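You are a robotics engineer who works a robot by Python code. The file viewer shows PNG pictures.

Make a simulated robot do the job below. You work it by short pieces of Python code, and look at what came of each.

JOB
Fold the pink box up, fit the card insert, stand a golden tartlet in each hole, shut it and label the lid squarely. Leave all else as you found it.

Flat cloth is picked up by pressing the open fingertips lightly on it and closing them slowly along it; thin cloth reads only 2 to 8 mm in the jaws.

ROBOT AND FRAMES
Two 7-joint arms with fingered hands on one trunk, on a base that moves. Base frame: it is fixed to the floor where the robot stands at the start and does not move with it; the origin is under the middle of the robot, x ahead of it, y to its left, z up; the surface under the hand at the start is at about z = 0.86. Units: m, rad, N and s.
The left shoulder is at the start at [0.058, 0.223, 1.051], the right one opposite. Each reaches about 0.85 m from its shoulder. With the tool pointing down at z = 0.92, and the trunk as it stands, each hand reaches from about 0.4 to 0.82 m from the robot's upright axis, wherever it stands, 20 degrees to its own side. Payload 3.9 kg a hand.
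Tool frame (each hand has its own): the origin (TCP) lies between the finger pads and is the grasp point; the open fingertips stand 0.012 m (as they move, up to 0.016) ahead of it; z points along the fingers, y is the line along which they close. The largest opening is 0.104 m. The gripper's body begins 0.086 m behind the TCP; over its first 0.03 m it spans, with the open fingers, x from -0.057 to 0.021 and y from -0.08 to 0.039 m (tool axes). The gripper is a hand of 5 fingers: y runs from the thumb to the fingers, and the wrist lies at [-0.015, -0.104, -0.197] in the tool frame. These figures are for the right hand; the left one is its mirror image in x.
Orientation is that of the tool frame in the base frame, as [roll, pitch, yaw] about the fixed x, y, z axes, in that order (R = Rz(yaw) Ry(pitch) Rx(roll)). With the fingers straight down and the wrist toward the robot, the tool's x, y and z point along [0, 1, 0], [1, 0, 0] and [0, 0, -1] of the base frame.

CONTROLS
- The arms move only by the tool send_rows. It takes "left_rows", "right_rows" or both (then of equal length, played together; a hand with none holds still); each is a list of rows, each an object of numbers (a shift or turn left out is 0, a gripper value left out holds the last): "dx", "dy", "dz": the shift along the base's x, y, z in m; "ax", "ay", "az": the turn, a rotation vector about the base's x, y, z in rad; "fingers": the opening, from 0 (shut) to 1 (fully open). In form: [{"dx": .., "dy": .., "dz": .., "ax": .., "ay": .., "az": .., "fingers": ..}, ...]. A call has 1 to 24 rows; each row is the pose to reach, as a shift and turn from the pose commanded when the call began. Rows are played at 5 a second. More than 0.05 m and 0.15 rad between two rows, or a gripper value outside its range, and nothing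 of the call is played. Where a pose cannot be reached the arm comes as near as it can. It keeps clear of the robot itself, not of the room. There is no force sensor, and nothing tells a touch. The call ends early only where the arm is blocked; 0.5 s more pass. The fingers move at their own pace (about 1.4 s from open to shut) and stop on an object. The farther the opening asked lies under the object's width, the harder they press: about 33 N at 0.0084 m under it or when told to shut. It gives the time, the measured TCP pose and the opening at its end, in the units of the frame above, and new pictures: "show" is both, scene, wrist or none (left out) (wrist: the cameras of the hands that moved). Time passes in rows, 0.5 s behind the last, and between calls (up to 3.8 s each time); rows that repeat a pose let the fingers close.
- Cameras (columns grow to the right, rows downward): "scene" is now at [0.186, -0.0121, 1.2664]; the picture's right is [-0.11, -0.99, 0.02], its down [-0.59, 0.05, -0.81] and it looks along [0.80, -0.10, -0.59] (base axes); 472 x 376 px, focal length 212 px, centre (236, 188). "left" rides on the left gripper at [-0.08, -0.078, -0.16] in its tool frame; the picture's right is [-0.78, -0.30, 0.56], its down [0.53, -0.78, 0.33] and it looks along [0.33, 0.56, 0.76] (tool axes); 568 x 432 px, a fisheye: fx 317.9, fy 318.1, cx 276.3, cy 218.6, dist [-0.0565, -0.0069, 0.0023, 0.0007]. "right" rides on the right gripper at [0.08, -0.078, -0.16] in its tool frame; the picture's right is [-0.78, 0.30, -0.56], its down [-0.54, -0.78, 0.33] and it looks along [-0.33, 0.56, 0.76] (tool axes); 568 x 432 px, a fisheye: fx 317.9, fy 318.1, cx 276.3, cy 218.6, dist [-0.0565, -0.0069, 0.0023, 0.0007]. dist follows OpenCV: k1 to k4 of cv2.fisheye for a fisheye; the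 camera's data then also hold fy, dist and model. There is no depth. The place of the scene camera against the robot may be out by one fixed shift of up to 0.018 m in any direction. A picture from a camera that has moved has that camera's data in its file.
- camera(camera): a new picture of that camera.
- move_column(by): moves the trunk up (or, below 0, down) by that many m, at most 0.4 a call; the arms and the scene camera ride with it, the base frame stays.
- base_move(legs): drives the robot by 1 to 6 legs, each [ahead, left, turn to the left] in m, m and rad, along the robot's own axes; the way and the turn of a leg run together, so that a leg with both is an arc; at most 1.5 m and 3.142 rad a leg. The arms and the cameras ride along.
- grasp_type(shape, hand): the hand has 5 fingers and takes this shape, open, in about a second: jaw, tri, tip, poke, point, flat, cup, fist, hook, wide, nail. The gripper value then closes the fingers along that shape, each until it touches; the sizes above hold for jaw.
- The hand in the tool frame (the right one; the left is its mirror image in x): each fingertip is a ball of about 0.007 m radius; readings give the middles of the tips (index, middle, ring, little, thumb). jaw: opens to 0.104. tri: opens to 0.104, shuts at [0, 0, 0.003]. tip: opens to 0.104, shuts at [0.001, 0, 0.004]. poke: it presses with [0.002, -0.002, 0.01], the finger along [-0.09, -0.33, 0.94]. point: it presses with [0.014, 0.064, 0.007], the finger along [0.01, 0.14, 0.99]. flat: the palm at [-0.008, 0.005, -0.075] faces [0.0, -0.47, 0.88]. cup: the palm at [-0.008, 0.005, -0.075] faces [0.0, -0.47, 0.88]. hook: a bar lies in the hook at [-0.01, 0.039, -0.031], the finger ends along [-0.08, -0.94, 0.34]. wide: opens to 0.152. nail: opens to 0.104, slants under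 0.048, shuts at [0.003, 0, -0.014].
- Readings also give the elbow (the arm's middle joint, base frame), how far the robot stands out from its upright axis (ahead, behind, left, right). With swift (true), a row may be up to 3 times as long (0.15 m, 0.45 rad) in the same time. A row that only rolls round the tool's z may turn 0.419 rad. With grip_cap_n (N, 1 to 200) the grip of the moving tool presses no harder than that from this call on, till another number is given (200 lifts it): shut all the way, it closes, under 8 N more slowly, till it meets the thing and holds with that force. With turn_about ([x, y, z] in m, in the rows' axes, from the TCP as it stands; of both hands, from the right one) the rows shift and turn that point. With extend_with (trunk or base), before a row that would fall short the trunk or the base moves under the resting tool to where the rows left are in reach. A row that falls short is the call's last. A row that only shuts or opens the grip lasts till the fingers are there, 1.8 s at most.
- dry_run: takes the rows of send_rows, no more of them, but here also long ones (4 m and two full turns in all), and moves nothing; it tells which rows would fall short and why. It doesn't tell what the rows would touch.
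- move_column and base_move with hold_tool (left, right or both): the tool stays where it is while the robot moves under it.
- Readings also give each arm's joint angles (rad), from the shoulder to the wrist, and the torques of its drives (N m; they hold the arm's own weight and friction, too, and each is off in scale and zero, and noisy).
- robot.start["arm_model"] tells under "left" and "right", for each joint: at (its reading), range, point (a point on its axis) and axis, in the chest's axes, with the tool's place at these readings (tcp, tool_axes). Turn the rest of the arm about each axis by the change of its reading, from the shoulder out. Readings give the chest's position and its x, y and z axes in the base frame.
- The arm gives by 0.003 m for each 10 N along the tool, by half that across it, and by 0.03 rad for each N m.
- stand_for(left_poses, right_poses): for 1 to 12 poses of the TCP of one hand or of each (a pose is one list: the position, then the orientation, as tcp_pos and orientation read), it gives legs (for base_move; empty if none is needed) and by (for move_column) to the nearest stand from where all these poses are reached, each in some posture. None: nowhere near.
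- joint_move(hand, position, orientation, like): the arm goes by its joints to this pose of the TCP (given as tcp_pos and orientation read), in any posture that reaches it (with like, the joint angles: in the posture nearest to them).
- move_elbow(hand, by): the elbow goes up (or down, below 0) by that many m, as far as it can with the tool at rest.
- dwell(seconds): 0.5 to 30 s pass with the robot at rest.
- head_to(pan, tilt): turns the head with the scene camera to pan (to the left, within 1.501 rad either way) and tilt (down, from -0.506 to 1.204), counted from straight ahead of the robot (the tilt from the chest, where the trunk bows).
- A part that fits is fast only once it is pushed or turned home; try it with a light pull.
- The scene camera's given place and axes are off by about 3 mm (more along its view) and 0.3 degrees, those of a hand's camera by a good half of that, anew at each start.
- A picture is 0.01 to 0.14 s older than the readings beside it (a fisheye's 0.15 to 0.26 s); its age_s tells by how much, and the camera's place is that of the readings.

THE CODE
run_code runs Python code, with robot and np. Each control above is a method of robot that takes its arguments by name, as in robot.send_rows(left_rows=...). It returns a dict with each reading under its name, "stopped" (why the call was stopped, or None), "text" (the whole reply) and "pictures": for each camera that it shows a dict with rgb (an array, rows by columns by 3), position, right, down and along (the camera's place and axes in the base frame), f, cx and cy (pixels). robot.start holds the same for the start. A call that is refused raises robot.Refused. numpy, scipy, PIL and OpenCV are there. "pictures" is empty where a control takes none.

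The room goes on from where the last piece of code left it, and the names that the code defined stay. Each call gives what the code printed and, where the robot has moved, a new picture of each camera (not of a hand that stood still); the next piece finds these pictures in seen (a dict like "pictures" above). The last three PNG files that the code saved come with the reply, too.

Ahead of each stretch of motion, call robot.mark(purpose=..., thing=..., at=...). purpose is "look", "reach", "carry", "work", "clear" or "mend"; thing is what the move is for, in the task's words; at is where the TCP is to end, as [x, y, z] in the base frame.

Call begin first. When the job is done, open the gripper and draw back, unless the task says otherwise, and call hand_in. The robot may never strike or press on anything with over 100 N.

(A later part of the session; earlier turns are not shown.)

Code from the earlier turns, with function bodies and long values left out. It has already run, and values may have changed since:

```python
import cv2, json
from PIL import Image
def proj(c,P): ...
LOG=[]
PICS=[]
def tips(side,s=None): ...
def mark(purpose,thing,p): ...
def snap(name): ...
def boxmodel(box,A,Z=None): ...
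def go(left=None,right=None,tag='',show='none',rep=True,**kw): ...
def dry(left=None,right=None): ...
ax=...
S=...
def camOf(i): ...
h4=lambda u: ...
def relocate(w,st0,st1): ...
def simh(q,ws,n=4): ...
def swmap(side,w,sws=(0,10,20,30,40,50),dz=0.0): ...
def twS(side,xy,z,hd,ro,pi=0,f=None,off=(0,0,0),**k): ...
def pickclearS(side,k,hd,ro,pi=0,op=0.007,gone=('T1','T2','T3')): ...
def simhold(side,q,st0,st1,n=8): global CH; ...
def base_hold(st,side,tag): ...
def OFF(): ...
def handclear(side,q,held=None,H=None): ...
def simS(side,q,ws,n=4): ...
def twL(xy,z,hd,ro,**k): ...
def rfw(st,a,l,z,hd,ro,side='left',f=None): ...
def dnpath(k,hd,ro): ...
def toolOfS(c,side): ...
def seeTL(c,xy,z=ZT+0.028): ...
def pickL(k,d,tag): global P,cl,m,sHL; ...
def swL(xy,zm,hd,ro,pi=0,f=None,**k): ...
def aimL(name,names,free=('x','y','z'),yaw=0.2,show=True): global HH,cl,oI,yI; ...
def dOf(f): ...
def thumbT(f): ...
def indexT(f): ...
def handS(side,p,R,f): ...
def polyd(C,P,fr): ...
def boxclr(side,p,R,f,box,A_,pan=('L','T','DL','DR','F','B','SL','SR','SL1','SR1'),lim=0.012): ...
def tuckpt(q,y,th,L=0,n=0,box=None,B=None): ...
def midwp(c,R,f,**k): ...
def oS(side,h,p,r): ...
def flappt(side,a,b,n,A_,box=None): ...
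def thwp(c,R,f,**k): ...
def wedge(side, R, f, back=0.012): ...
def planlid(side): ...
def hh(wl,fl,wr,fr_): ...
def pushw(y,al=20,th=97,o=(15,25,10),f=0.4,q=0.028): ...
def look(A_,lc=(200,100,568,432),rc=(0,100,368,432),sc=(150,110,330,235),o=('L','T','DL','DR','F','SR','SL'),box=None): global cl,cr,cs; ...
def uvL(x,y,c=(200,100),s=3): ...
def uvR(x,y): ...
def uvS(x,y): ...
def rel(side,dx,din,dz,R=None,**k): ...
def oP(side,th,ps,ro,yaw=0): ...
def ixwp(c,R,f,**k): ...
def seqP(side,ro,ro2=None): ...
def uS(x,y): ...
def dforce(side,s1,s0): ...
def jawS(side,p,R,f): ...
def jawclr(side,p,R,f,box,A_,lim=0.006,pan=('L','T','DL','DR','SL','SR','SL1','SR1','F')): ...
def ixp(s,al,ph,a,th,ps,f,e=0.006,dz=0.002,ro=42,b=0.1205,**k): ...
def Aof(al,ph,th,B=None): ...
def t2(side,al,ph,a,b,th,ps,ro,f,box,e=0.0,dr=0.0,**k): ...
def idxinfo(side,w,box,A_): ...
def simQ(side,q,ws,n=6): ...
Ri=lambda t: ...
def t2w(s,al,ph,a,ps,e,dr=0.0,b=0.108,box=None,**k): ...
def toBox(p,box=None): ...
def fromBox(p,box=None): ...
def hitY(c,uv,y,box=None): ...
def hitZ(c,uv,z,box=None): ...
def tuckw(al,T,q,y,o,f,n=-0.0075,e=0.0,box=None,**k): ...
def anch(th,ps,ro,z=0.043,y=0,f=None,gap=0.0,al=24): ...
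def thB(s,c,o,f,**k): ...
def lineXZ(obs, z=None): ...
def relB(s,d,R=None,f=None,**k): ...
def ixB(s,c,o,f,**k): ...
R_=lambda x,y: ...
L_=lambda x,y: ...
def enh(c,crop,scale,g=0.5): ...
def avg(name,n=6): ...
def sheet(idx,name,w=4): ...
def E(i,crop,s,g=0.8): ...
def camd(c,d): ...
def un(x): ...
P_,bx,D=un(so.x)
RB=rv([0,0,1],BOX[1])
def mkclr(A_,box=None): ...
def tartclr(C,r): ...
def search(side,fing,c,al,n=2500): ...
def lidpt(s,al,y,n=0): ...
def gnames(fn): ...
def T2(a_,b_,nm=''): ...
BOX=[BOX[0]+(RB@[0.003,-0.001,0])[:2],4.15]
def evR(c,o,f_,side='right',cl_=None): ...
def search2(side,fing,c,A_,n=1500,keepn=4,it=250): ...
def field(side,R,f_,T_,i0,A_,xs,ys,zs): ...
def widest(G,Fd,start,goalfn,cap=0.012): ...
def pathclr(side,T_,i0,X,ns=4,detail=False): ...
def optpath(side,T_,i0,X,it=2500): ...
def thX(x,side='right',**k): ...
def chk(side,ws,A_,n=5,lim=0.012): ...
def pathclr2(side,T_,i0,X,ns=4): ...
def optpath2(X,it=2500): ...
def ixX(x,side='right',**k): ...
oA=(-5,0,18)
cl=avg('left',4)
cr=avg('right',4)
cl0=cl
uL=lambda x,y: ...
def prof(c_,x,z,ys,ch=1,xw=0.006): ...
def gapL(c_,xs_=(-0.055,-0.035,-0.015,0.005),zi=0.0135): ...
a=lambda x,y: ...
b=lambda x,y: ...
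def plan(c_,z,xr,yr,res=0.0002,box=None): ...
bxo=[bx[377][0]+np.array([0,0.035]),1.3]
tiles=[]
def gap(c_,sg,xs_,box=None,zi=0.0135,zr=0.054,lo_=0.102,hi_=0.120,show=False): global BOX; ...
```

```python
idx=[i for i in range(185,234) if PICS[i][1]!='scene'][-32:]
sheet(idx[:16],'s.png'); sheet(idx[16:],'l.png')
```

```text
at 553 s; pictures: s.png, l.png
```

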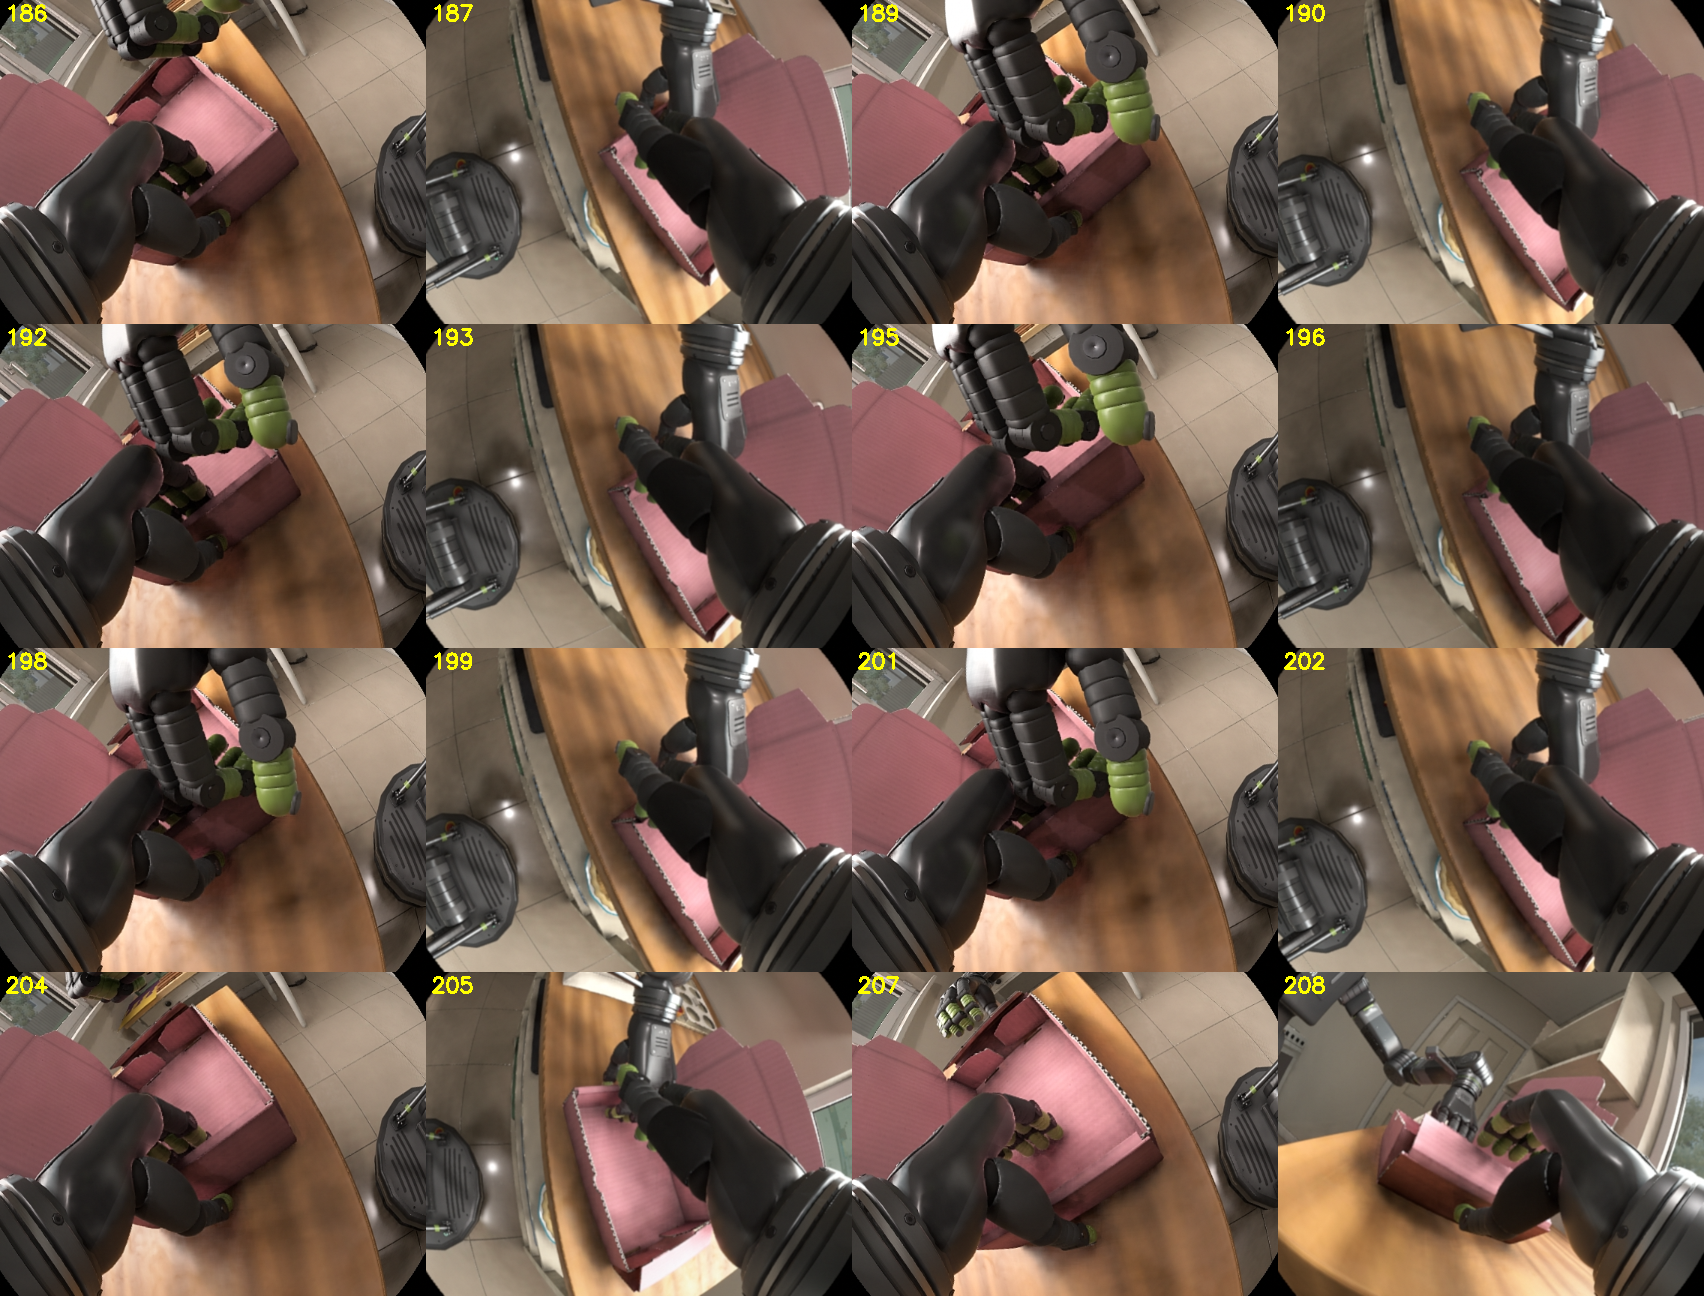

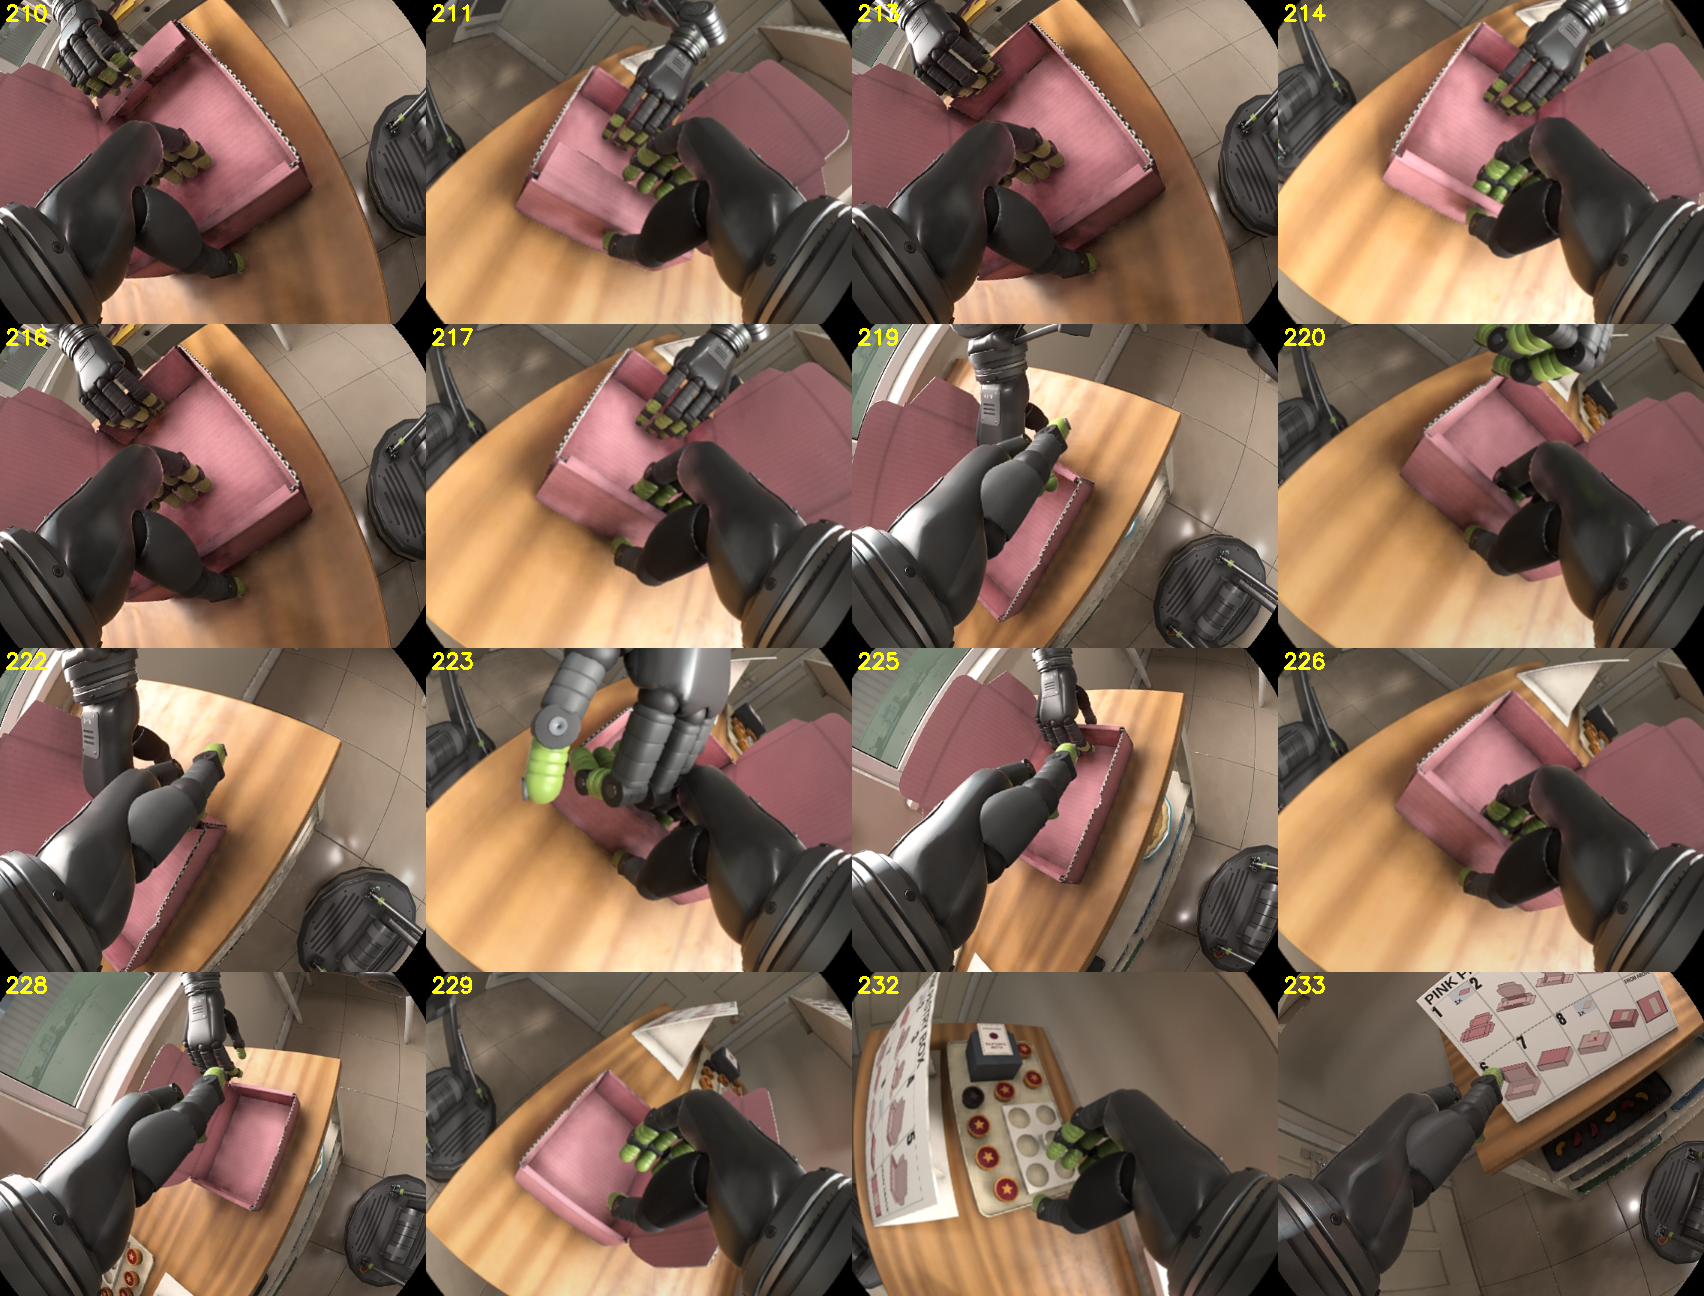

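```python
BOX=[BOX[0]+(RB@[-0.003,0,0])[:2],4.15]
A46={**Aof(46,82,62,89),'F':88}; Pm,frm=boxmodel(BOX,A46)
XN=np.array([[-0.077,-0.095,0.088,-24,16,37,.83],[-0.04,-0.083,0.067,-24,16,37,.83],[-0.012,-0.052,0.050,-13,7,33,.83],[0.002,-0.035,0.029,-14,0,34,.83]])
print(pathclr('right',indexT,0,XN,detail=True))
wr=[ixX(XN[1],n=2),ixX(XN[2],n=3),ixX(XN[3],n=3)]
print(simQ('right',np.array(S['right_joint angles']),wr))
wl=[ixB('left',[-0.008,0.1275,0.036],oA,0.45,n=4)]
if dry(right=wr):
    mark('mend','card insert',wr[-1]['p'])
    go(left=wl,right=wr,tag='atTab')
    for s in('left','right'): print(s,(toBox(tips(s))[[0,4]]*1000).round(1))
    cs=snap('scene');cl=avg('left',3); cr=avg('right',3)
    print('gap',gap(cl,1,(-0.05,-0.03,-0.01,0.005)))
    Image.fromarray(enh(cl,(220,40,568,340),3,0.7)).save('l.png'); Image.fromarray(enh(cr,(100,60,400,360),3,0.6)).save('r.png')
```

```text
[(26.0, 'F', 0), (23.1, 'F', 0), (23.7, 'F', 0), (20.3, 'F', 18), (11.7, 'F', 18), (8.5, 'F', 18), (6.3, 'T', 26), (2.6, 'T', 26), (4.5, 'F', 23), (1.9, 'F', 23), (2.6, 'F', 23), (5.2, 'SR1', 24), (3.1, 'SR2', 24)]
(array([ 0.5315,  0.6573, -1.0069,  1.8864,  0.2967, -0.9056,  1.5287]), {'m': 0.25, 'q6': 0.91, 'card': 0.45, 'dq': 0.08, 'sw': [-43, -32, -31]})
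right every row is in reach
atTab rows 8 t 555.0
left tcp [0.0743 0.3529 0.9017] meas-cmd mm [-1.9 -1.8  0.7] rot deg [ 0.1 -0.1 -0. ] w 0.0477 q [0.571, 0.627, -0.925, 1.906, 0.452, -1.121, 1.082] elbow [-0.22  0.66  1.05]
   tips [[0.1054, 0.3511, 0.8977], [0.0708, 0.3752, 0.9436], [0.0678, 0.394, 0.9454], [0.0666, 0.4067, 0.9505], [0.0424, 0.353, 0.8986]]
right tcp [0.0803 0.1985 0.895 ] meas-cmd mm [2.  0.5 1.5] rot deg [-0.1  0.1 -0.1] w 0.0857 q [0.536, 0.663, -1.014, 1.899, 0.291, -0.913, 1.541] elbow [-0.22 -0.15  1.05]
   tips [[0.1307, 0.1923, 0.891], [0.0696, 0.1658, 0.9296], [0.0647, 0.1492, 0.9264], [0.0614, 0.1356, 0.9249], [0.0308, 0.209, 0.8924]]
left [[ -8.8 125.6  36.5]
 [-71.5 132.1  37.4]]
right [[  5.  -34.6  29.8]
 [-93.5 -10.7  31.2]]
gap [(106.6, 112.0, 5.4), (106.5, 112.0, 5.5), (106.3, 110.8, 4.5), (106.5, 112.1, 5.6)]
at 555 s; pictures: scene, right, left, l.png, r.png
```

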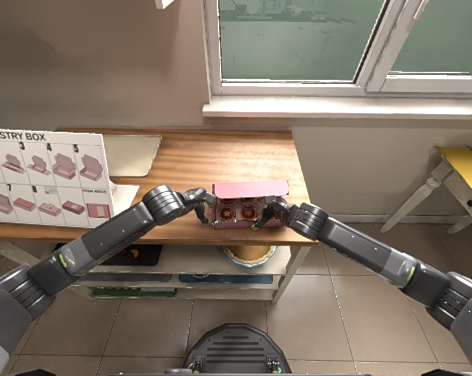

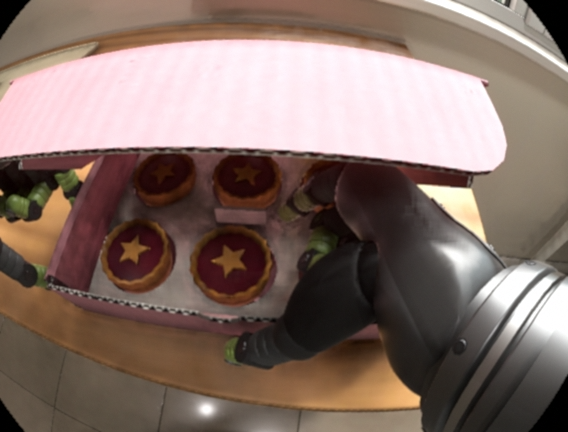

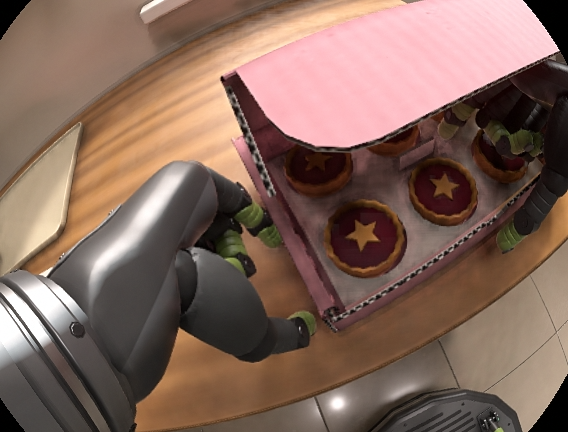

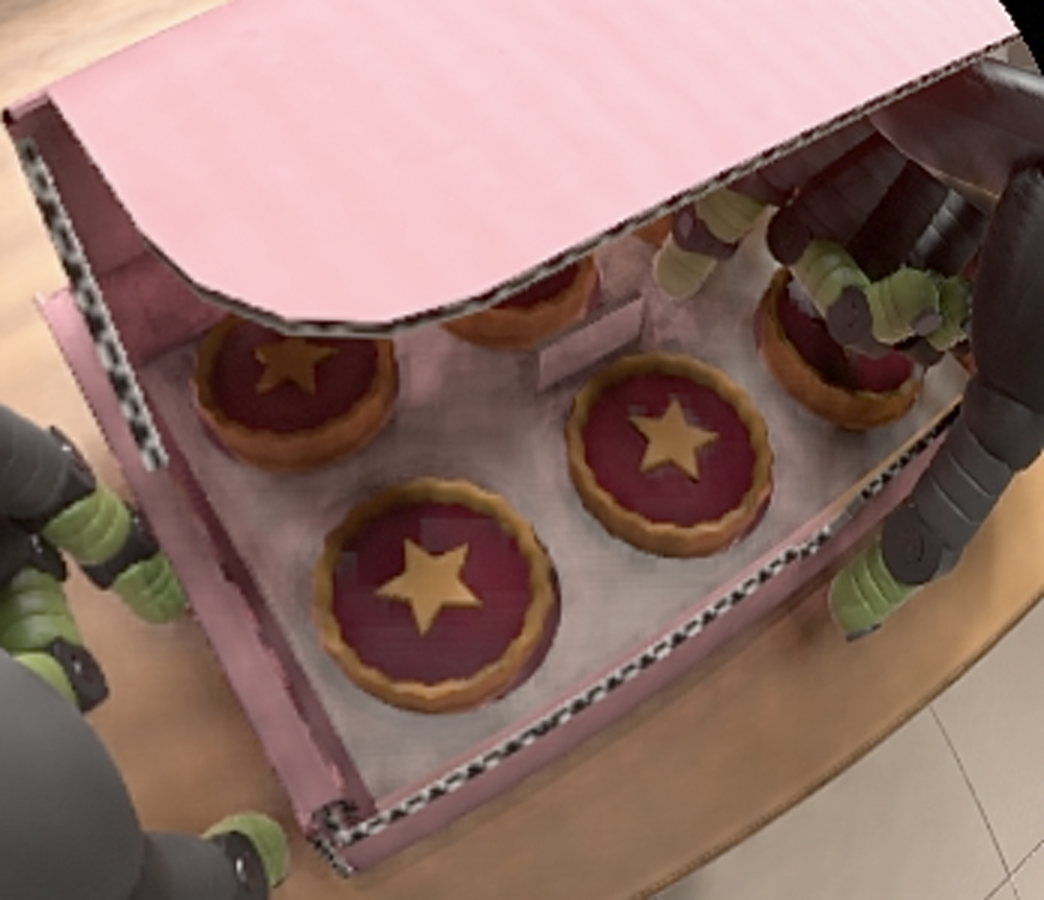

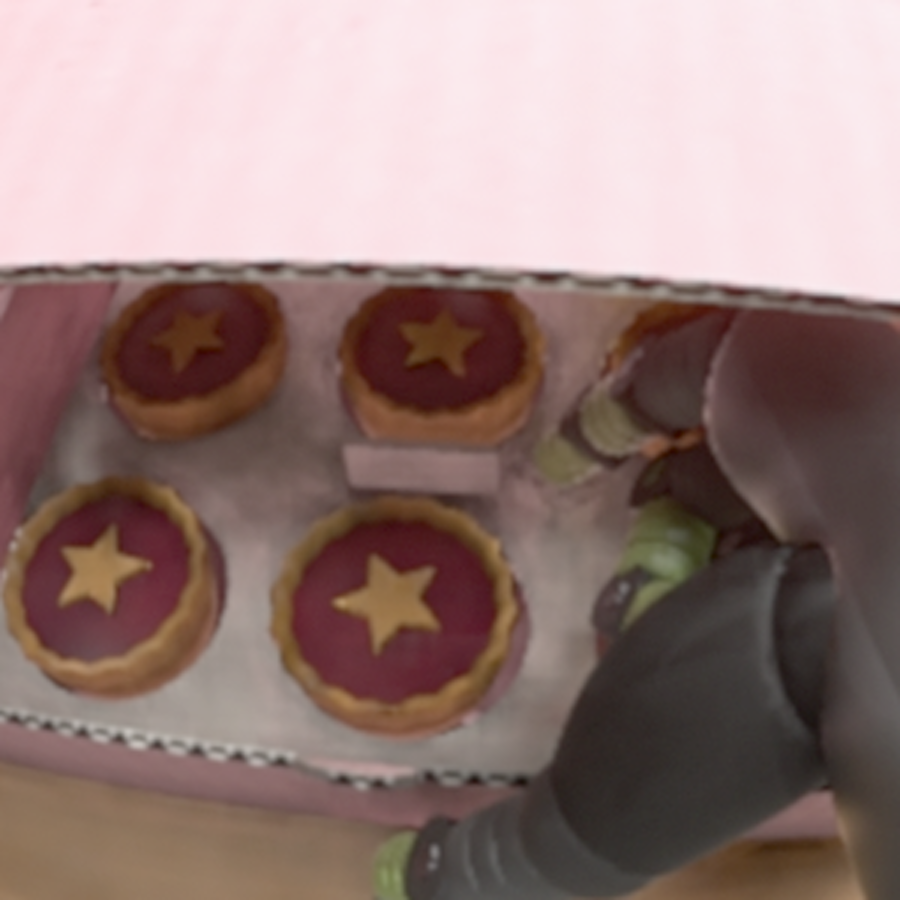

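```python
Image.fromarray(np.hstack([enh(cl,(410,105,480,175),12,0.6),enh(cr,(240,180,310,250),12,0.6)])).save('s.png')
cl1=cl; cr1=cr
uL=lambda x,y:uvL(x,y,(220,40),3); uR=lambda x,y:uvL(x,y,(100,60),3)
T2((676,277),(558,462),'Rix');T2((645,303),(500,454),'tabR top');T2((640,337),(497,492),'tabR bot');T2((541,352),(343,450),'tabL top')
T2((428,585),(103,570),'sFL');T2((675,440),(388,603),'sFM');T2((292,360),(187,340),'sBL')
```

```text
Rix [  3.3 -34.   27. ] [2.6 3. ]
tabR top [  2.7 -20.3  27. ] [0.7 0.8]
tabR bot [  2.1 -19.7  13.1] [1.5 1.6]
tabL top [ 1.5 16.5 29.3] [3.  3.2]
sFL [-32.2  72.7  20.4] [2.2 2.1]
sFM [-35.4   1.3  24.4] [2.6 2.8]
sBL [40.7 69.4 23.5] [3.3 3.1]
at 555 s; pictures: s.png
```

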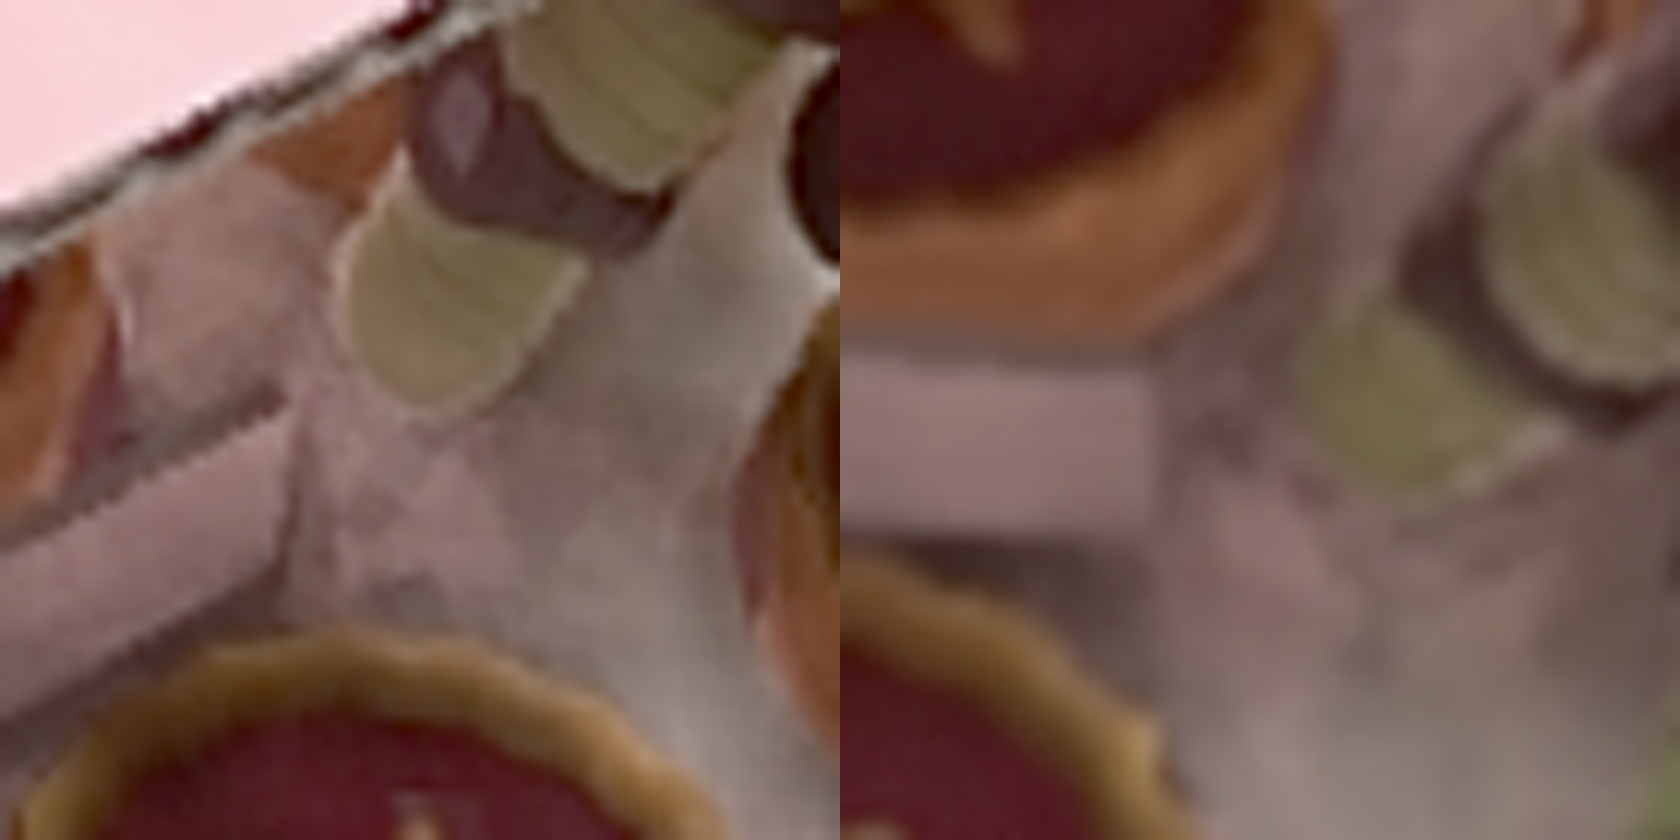

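```python
def insShift(c_,c0=None):
    # y of the insert's left edge and of the wall's outer top edge, seen from the resting left camera
    ys=np.arange(0.095,0.128,0.00005); out=[]
    for x in (-0.055,-0.04,-0.025):
        v=prof(c_,x,0.0135,ys,xw=0.007); g=np.gradient(cv2.GaussianBlur(v[None],(0,0),8)[0])
        a_=np.argmin(np.where((ys>0.102)&(ys<0.112),g,99)); b_=np.argmax(np.where((ys>0.1095)&(ys<0.117),g,-99))
        v2=prof(c_,x,0.0135,ys,ch=2,xw=0.007); g2=np.gradient(cv2.GaussianBlur(v2[None],(0,0),8)[0]); o_=np.argmin(np.where(ys>0.118,g2,99))
        out.append((ys[a_],ys[b_],ys[o_]))
    return (np.array(out)*1000).round(2)
print(insShift(cl1))
w=relB('right',[0.001,0.0072,-0.0025],n=3)
mark('mend','card insert',w['p'])
go(right=[w],tag='nudge1')
print((toBox(tips('right'))[0]*1000).round(1))
cl=avg('left',3); cr=avg('right',3); print(insShift(cl))
Image.fromarray(np.hstack([enh(cl,(410,105,480,175),12,0.6),enh(cr,(240,180,310,250),12,0.6)])).save('s.png')
```

```text
[[106.6  110.5  122.6 ]
 [106.45 112.2  122.5 ]
 [106.45 112.2  122.55]]
nudge1 rows 3 t 556.1
right tcp [0.0788 0.2062 0.8914] meas-cmd mm [0.  1.  0.4] rot deg [-0.1  0.  -0.1] w 0.0857 q [0.531, 0.642, -1.016, 1.89, 0.272, -0.92, 1.545] elbow [-0.22 -0.15  1.04]
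   tips [[0.1292, 0.2001, 0.8875], [0.068, 0.1736, 0.926], [0.0632, 0.157, 0.9228], [0.0599, 0.1434, 0.9213], [0.0293, 0.2168, 0.8887]]
[  4.  -26.8  26.3]
[[106.4  111.45 122.  ]
 [106.35 111.7  121.85]
 [106.35 111.45 122.25]]
at 556 s; pictures: scene, right, s.png
```

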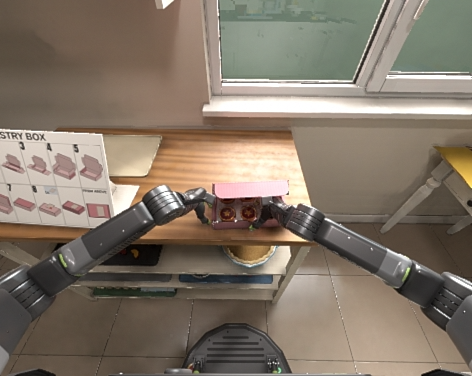

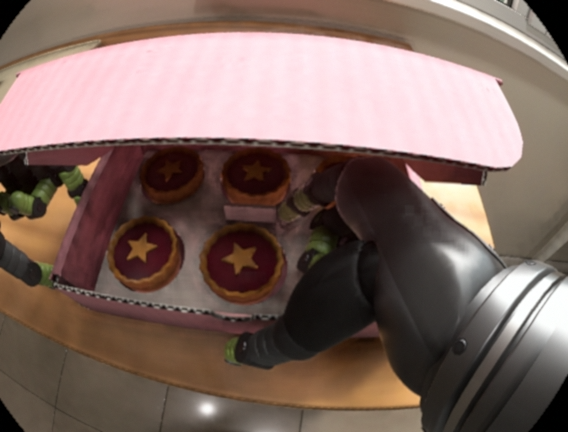

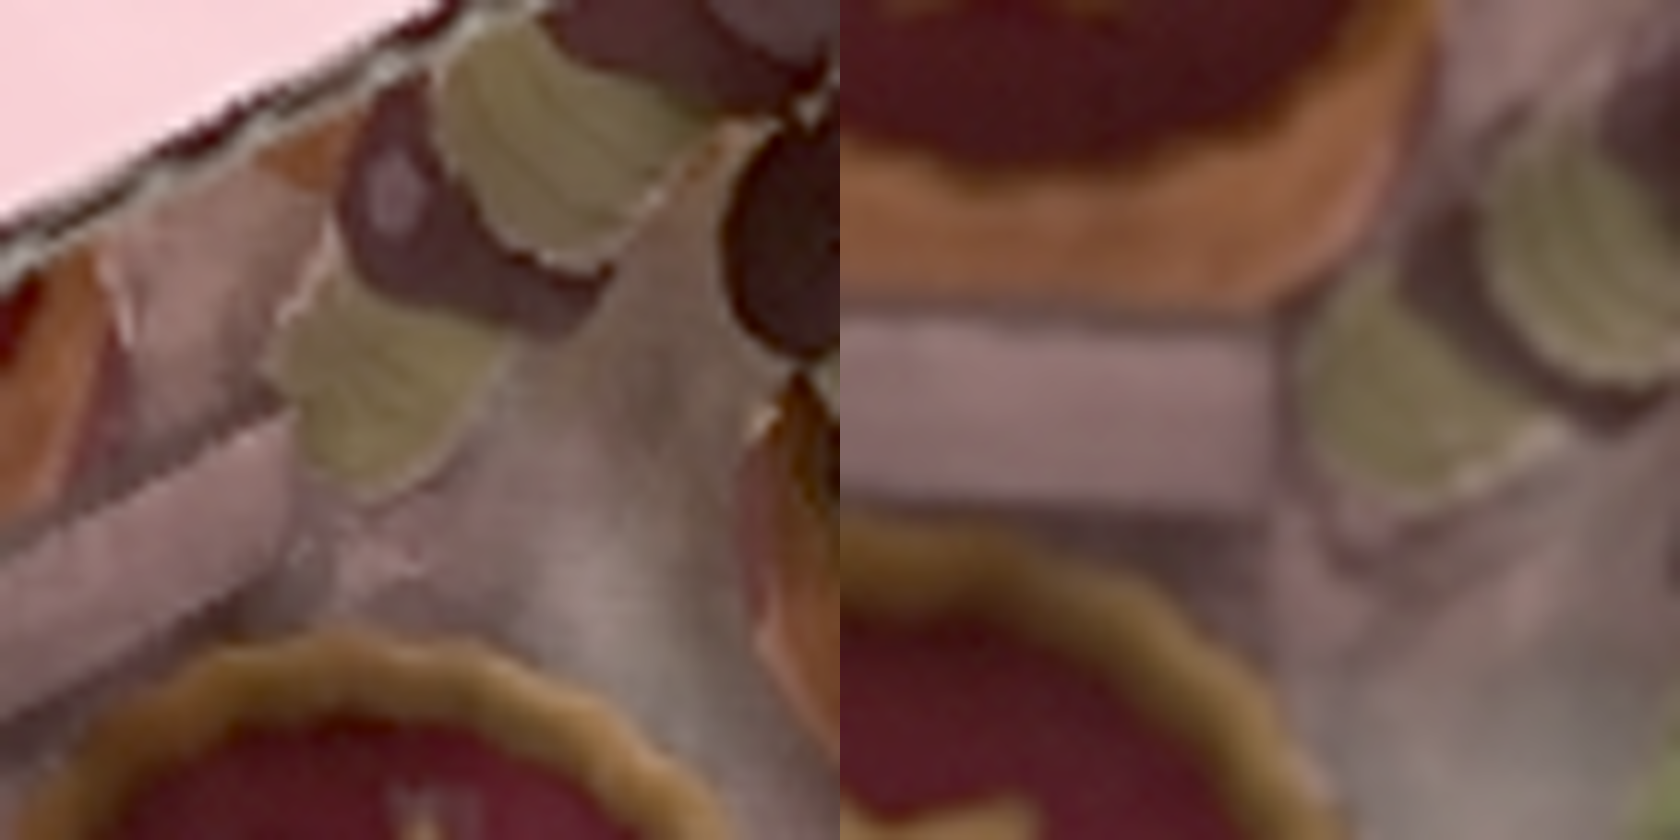

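```python
def yshift(c0,c1,xr,yr,z):
    # shift along the box's y of a patch between two pictures of the resting left camera
    c1=dict(c0,rgb=c1['rgb']); a_=plan(c0,z,xr,yr,0.0001).astype(float); best=[]
    ds=np.arange(-0.002,0.0041,0.0001)
    big=plan(c1,z,xr,(yr[0]-0.002,yr[1]+0.004),0.0001).astype(float)
    for d in ds:
        o=int(round((0.004-d)/0.0001)); b_=big[:a_.shape[0],o:o+a_.shape[1]]; n=min(b_.shape[1],a_.shape[1])
        u=a_[:,:n]-a_[:,:n].mean((0,1)); v=b_[:,:n]-b_[:,:n].mean((0,1)); best.append((u*v).sum()/np.sqrt((u*u).sum()*(v*v).sum()))
    return round(float(ds[int(np.argmax(best))]*1000),2),round(float(max(best)),3)
def shifts(c0,c1):
    return dict(edgeF=yshift(c0,c1,(-0.062,-0.04),(0.1035,0.1085),0.0135),edgeB=yshift(c0,c1,(-0.005,0.02),(0.1035,0.1085),0.0135),tab=yshift(c0,c1,(-0.002,0.008),(0.008,0.022),0.024),
      wallTop=yshift(c0,c1,(-0.07,-0.03),(0.117,0.126),0.054),front=yshift(c0,c1,(-0.086,-0.075),(0.06,0.11),0.054),sFL=yshift(c0,c1,(-0.048,-0.02),(0.058,0.086),0.023),sBL=yshift(c0,c1,(0.03,0.05),(0.056,0.08),0.023))
print(shifts(cl1,cl))
w=relB('right',[0,0.002,0],n=2)
go(right=[w],tag='nudge2')
print((toBox(tips('right'))[0]*1000).round(1))
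cl=avg('left',3); cr=avg('right',3); print(shifts(cl1,cl)); print(insShift(cl))
Image.fromarray(np.hstack([enh(cl,(410,105,480,175),12,0.6),enh(cr,(240,180,310,250),12,0.6)])).save('s.png')
```

```text
{'edgeF': (-0.2, 0.947), 'edgeB': (0.0, 0.969), 'tab': (-0.2, 0.975), 'wallTop': (-0.4, 0.944), 'front': (-0.4, 0.911), 'sFL': (-0.2, 0.973), 'sBL': (-0.2, 0.93)}
nudge2 rows 2 t 556.8
right tcp [0.0793 0.2067 0.89  ] meas-cmd mm [ 0.7 -0.6 -1. ] rot deg [-0.1  0.  -0.1] w 0.0857 q [0.531, 0.635, -1.018, 1.887, 0.267, -0.923, 1.546] elbow [-0.22 -0.14  1.04]
   tips [[0.1297, 0.2005, 0.8861], [0.0685, 0.1741, 0.9246], [0.0637, 0.1574, 0.9214], [0.0604, 0.1438, 0.9199], [0.0298, 0.2173, 0.8873]]
[  4.6 -26.3  24.9]
{'edgeF': (-0.1, 0.951), 'edgeB': (0.1, 0.975), 'tab': (2.1, 0.8), 'wallTop': (-0.1, 0.965), 'front': (-0.2, 0.975), 'sFL': (-0.1, 0.981), 'sBL': (-1.4, 0.757)}
[[106.4  111.55 122.  ]
 [106.4  111.6  122.05]
 [106.35 110.2  122.25]]
at 557 s; pictures: scene, s.png
```

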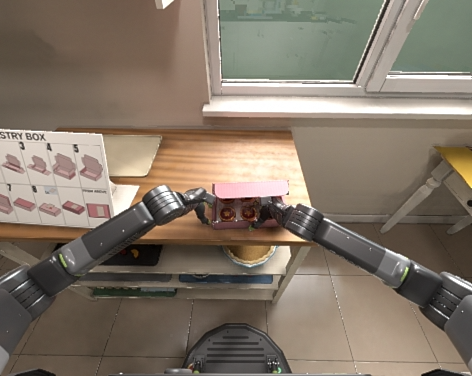

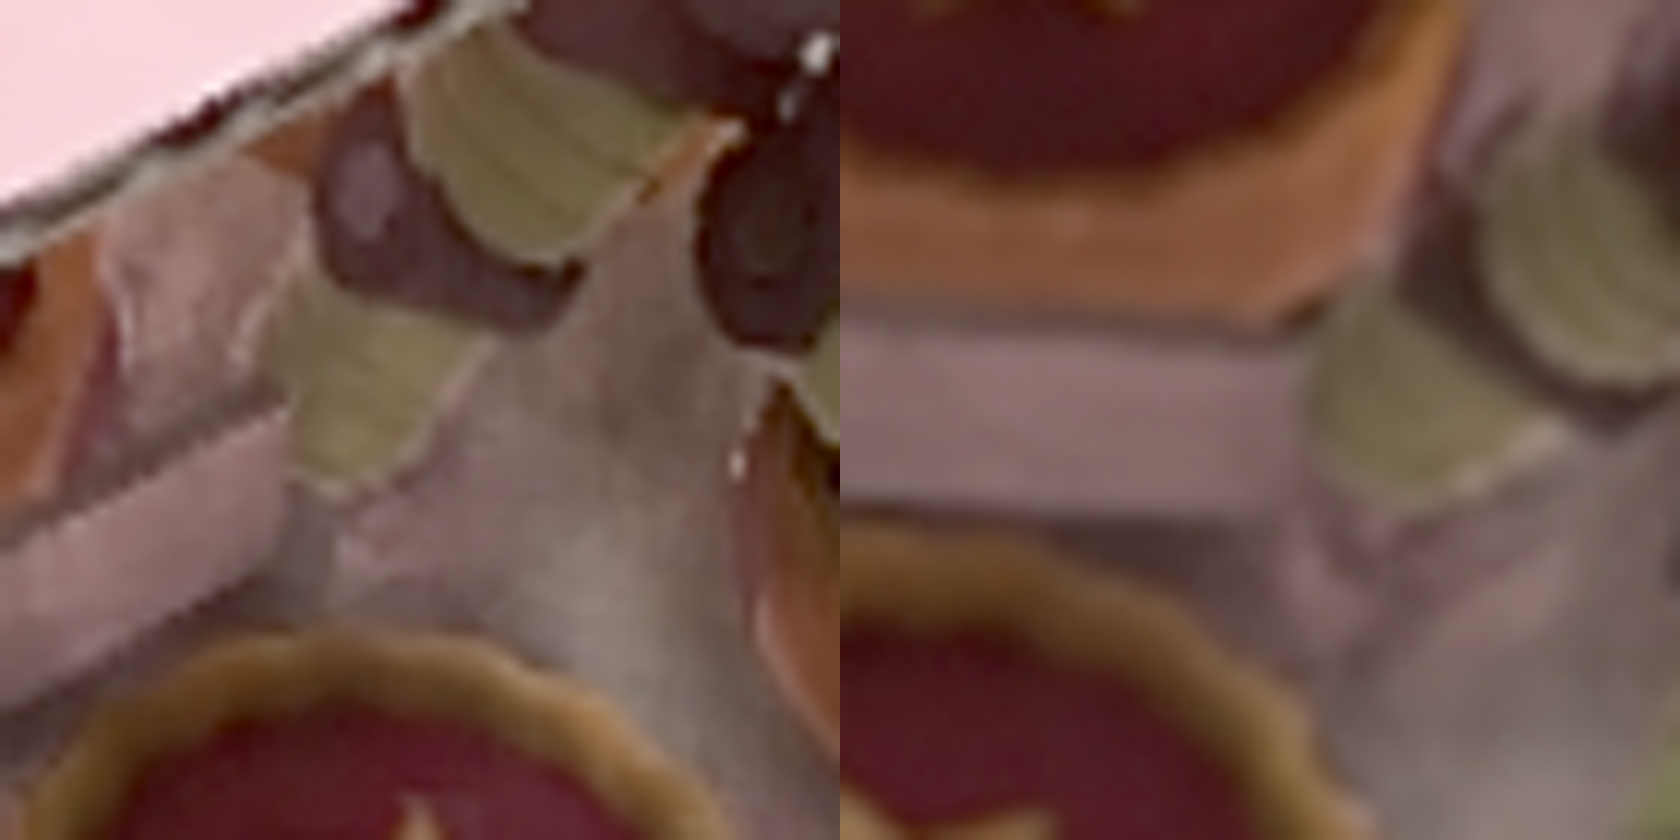

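```python
def shift2(c0,c1,xr,yr,z):
    c1=dict(c0,rgb=c1['rgb']); a_=plan(c0,z,xr,yr,0.0001); big=plan(c1,z,(xr[0]-0.003,xr[1]+0.003),(yr[0]-0.003,yr[1]+0.004),0.0001)
    m=cv2.matchTemplate(big,a_,cv2.TM_CCOEFF_NORMED); i,j=np.unravel_index(m.argmax(),m.shape)
    return (round(3-i*0.1,1).item(),round(4-j*0.1,1).item(),round(float(m.max()),2))
def shifts(c0,c1):
    return dict(edgeF=yshift(c0,c1,(-0.062,-0.04),(0.1035,0.1085),0.0135),edgeB=yshift(c0,c1,(-0.005,0.02),(0.1035,0.1085),0.0135),tab=shift2(c0,c1,(-0.006,0.016),(0.002,0.024),0.024),
      wallTop=yshift(c0,c1,(-0.07,-0.03),(0.117,0.126),0.054),corner=shift2(c0,c1,(-0.088,-0.072),(0.095,0.125),0.054),sFL=shift2(c0,c1,(-0.048,-0.02),(0.058,0.086),0.023),sFM=shift2(c0,c1,(-0.05,-0.02),(-0.014,0.014),0.023))
print(shifts(cl1,cl))
w=relB('right',[0,0.0013,0],n=2)
go(right=[w],tag='nudge3')
print((toBox(tips('right'))[0]*1000).round(1))
cl=avg('left',3); cr=avg('right',3); print(shifts(cl1,cl)); print(insShift(cl))
```

```text
{'edgeF': (-0.1, 0.951), 'edgeB': (0.1, 0.975), 'tab': (0.7, 1.1, 0.89), 'wallTop': (-0.1, 0.965), 'corner': (0.0, -0.2, 0.93), 'sFL': (0.2, -0.1, 0.98), 'sFM': (0.5, -0.1, 0.95)}
nudge3 rows 2 t 557.5
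right tcp [0.079  0.2074 0.8911] meas-cmd mm [ 0.5 -1.2  0.1] rot deg [-0.1  0.  -0.1] w 0.0857 q [0.531, 0.632, -1.018, 1.887, 0.265, -0.927, 1.546] elbow [-0.22 -0.14  1.04]
   tips [[0.1293, 0.2012, 0.8872], [0.0682, 0.1747, 0.9257], [0.0633, 0.1581, 0.9225], [0.06, 0.1445, 0.921], [0.0294, 0.2179, 0.8884]]
[  4.3 -25.6  26. ]
{'edgeF': (1.7, 0.943), 'edgeB': (1.4, 0.945), 'tab': (0.3, 2.3, 0.87), 'wallTop': (-0.4, 0.954), 'corner': (-0.1, -0.4, 0.88), 'sFL': (0.0, -0.4, 0.98), 'sFM': (0.4, -0.4, 0.95)}
[[108.5  111.3  121.75]
 [108.35 110.2  122.1 ]
 [108.2  110.2  122.15]]
at 558 s; pictures: scene
```

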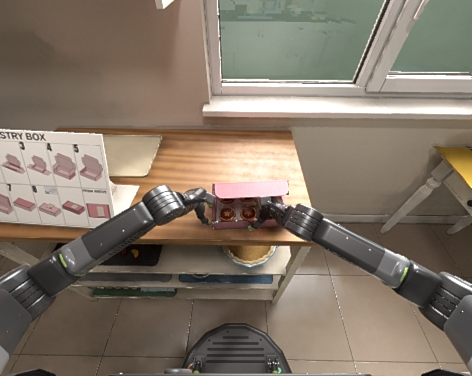

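```python
cl=avg('left',6); cl2=cl
print(gap(cl,1,(-0.055,-0.04,-0.025,-0.01,0.005)), toBox(cl['position']).round(4))
ims=[plan(c_,0.0135,(-0.09,0.06),(0.095,0.13),0.00015) for c_ in (cl0,cl1,cl2)]
Image.fromarray(np.hstack(ims)).save('s.png')
ys=np.arange(0.098,0.128,0.0001)
import matplotlib; matplotlib.use('Agg'); import matplotlib.pyplot as plt
fig,ax=plt.subplots(3,1,figsize=(11,9))
for k,(c_,nm) in enumerate(((cl0,'0'),(cl1,'1'),(cl2,'2'))):
    for x in (-0.05,-0.02,0.005): ax[k].plot(ys*1000,prof(c_,x,0.0135,ys,xw=0.012))
    ax[k].grid(); ax[k].set_xticks(range(98,129))
fig.savefig('l.png')
```

```text
[(108.5, 111.3, 2.8), (108.4, 110.4, 2.0), (108.2, 110.4, 2.2), (108.1, 110.5, 2.4), (107.9, 110.5, 2.6)] [-0.1189  0.111   0.2154]
Traceback (most recent call last):
  File "code380", line 6, in <module>
    import matplotlib; matplotlib.use('Agg'); import matplotlib.pyplot as plt
    ^^^^^^^^^^^^^^^^^
ModuleNotFoundError: No module named 'matplotlib'
at 558 s; pictures: s.png
```

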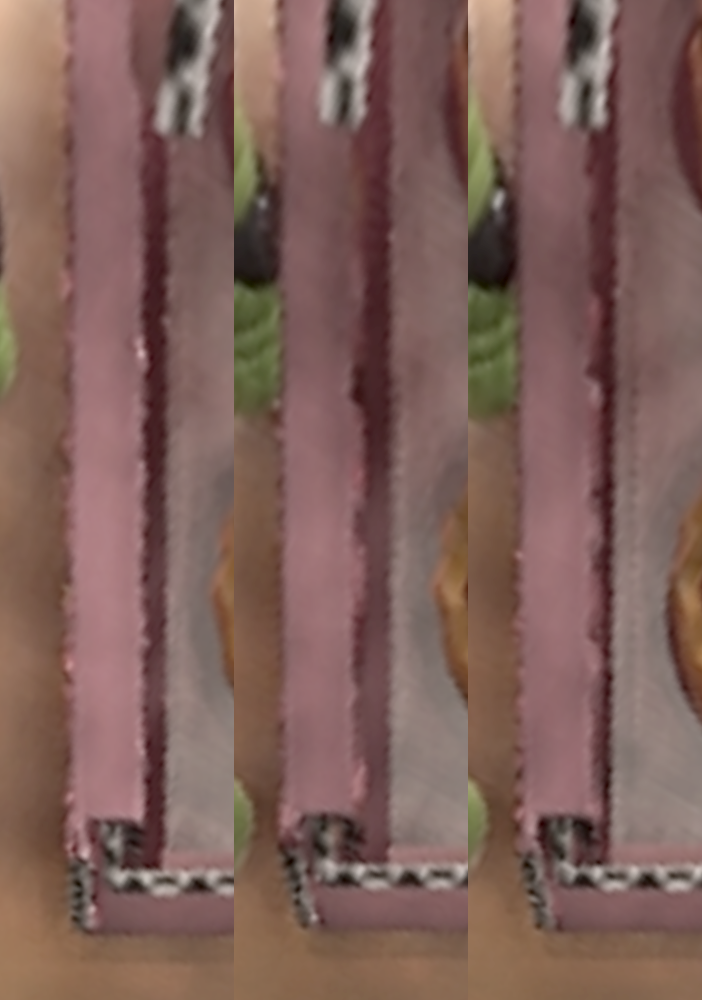

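```python
def edges(c_,xs_=(-0.05,-0.03,-0.01,0.005)):
    ys=np.arange(0.100,0.128,0.00005); out=[]
    for x in xs_:
        v=prof(c_,x,0.0135,ys,xw=0.009); g=np.gradient(cv2.GaussianBlur(v[None],(0,0),8)[0])
        out.append(ys[np.argmin(np.where((ys>0.103)&(ys<0.111),g,99))])
    return (np.array(out)*1000).round(2)
print(edges(cl1),edges(cl2))
w=relB('right',[0,-0.002,-0.0045],n=2)
mark('mend','card insert',w['p'])
go(right=[w],tag='nudge4')
print((toBox(tips('right'))[0]*1000).round(1),dforce('right',LOG[-1][1],LOG[-2][1]))
cl=avg('left',4); cr=avg('right',3); print(shifts(cl1,cl)); print(edges(cl))
Image.fromarray(np.hstack([enh(cl,(410,105,480,175),12,0.6),enh(cr,(240,180,310,250),12,0.6)])).save('s.png')
```

```text
[106.5 106.4 106.3 106.4] [108.45 108.3  108.1  107.95]
nudge4 rows 2 t 558.5
right tcp [0.0782 0.2066 0.8876] meas-cmd mm [-0.5  0.   1.1] rot deg [-0. -0. -0.] w 0.0857 q [0.522, 0.637, -1.016, 1.881, 0.26, -0.909, 1.546] elbow [-0.22 -0.15  1.04]
   tips [[0.1274, 0.2011, 0.8852], [0.0674, 0.1739, 0.9222], [0.0626, 0.1573, 0.9189], [0.0593, 0.1437, 0.9174], [0.0286, 0.2171, 0.8848]]
[  2.4 -25.6  24. ] [-1.7 -1.9  0.5]
{'edgeF': (1.7, 0.952), 'edgeB': (1.3, 0.946), 'tab': (0.4, 0.8, 0.87), 'wallTop': (-0.6, 0.96), 'corner': (0.2, -0.6, 0.87), 'sFL': (0.3, -0.6, 0.98), 'sFM': (0.6, -0.5, 0.96)}
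[108.2  107.95 107.8  107.6 ]
at 559 s; pictures: scene, right, s.png
```

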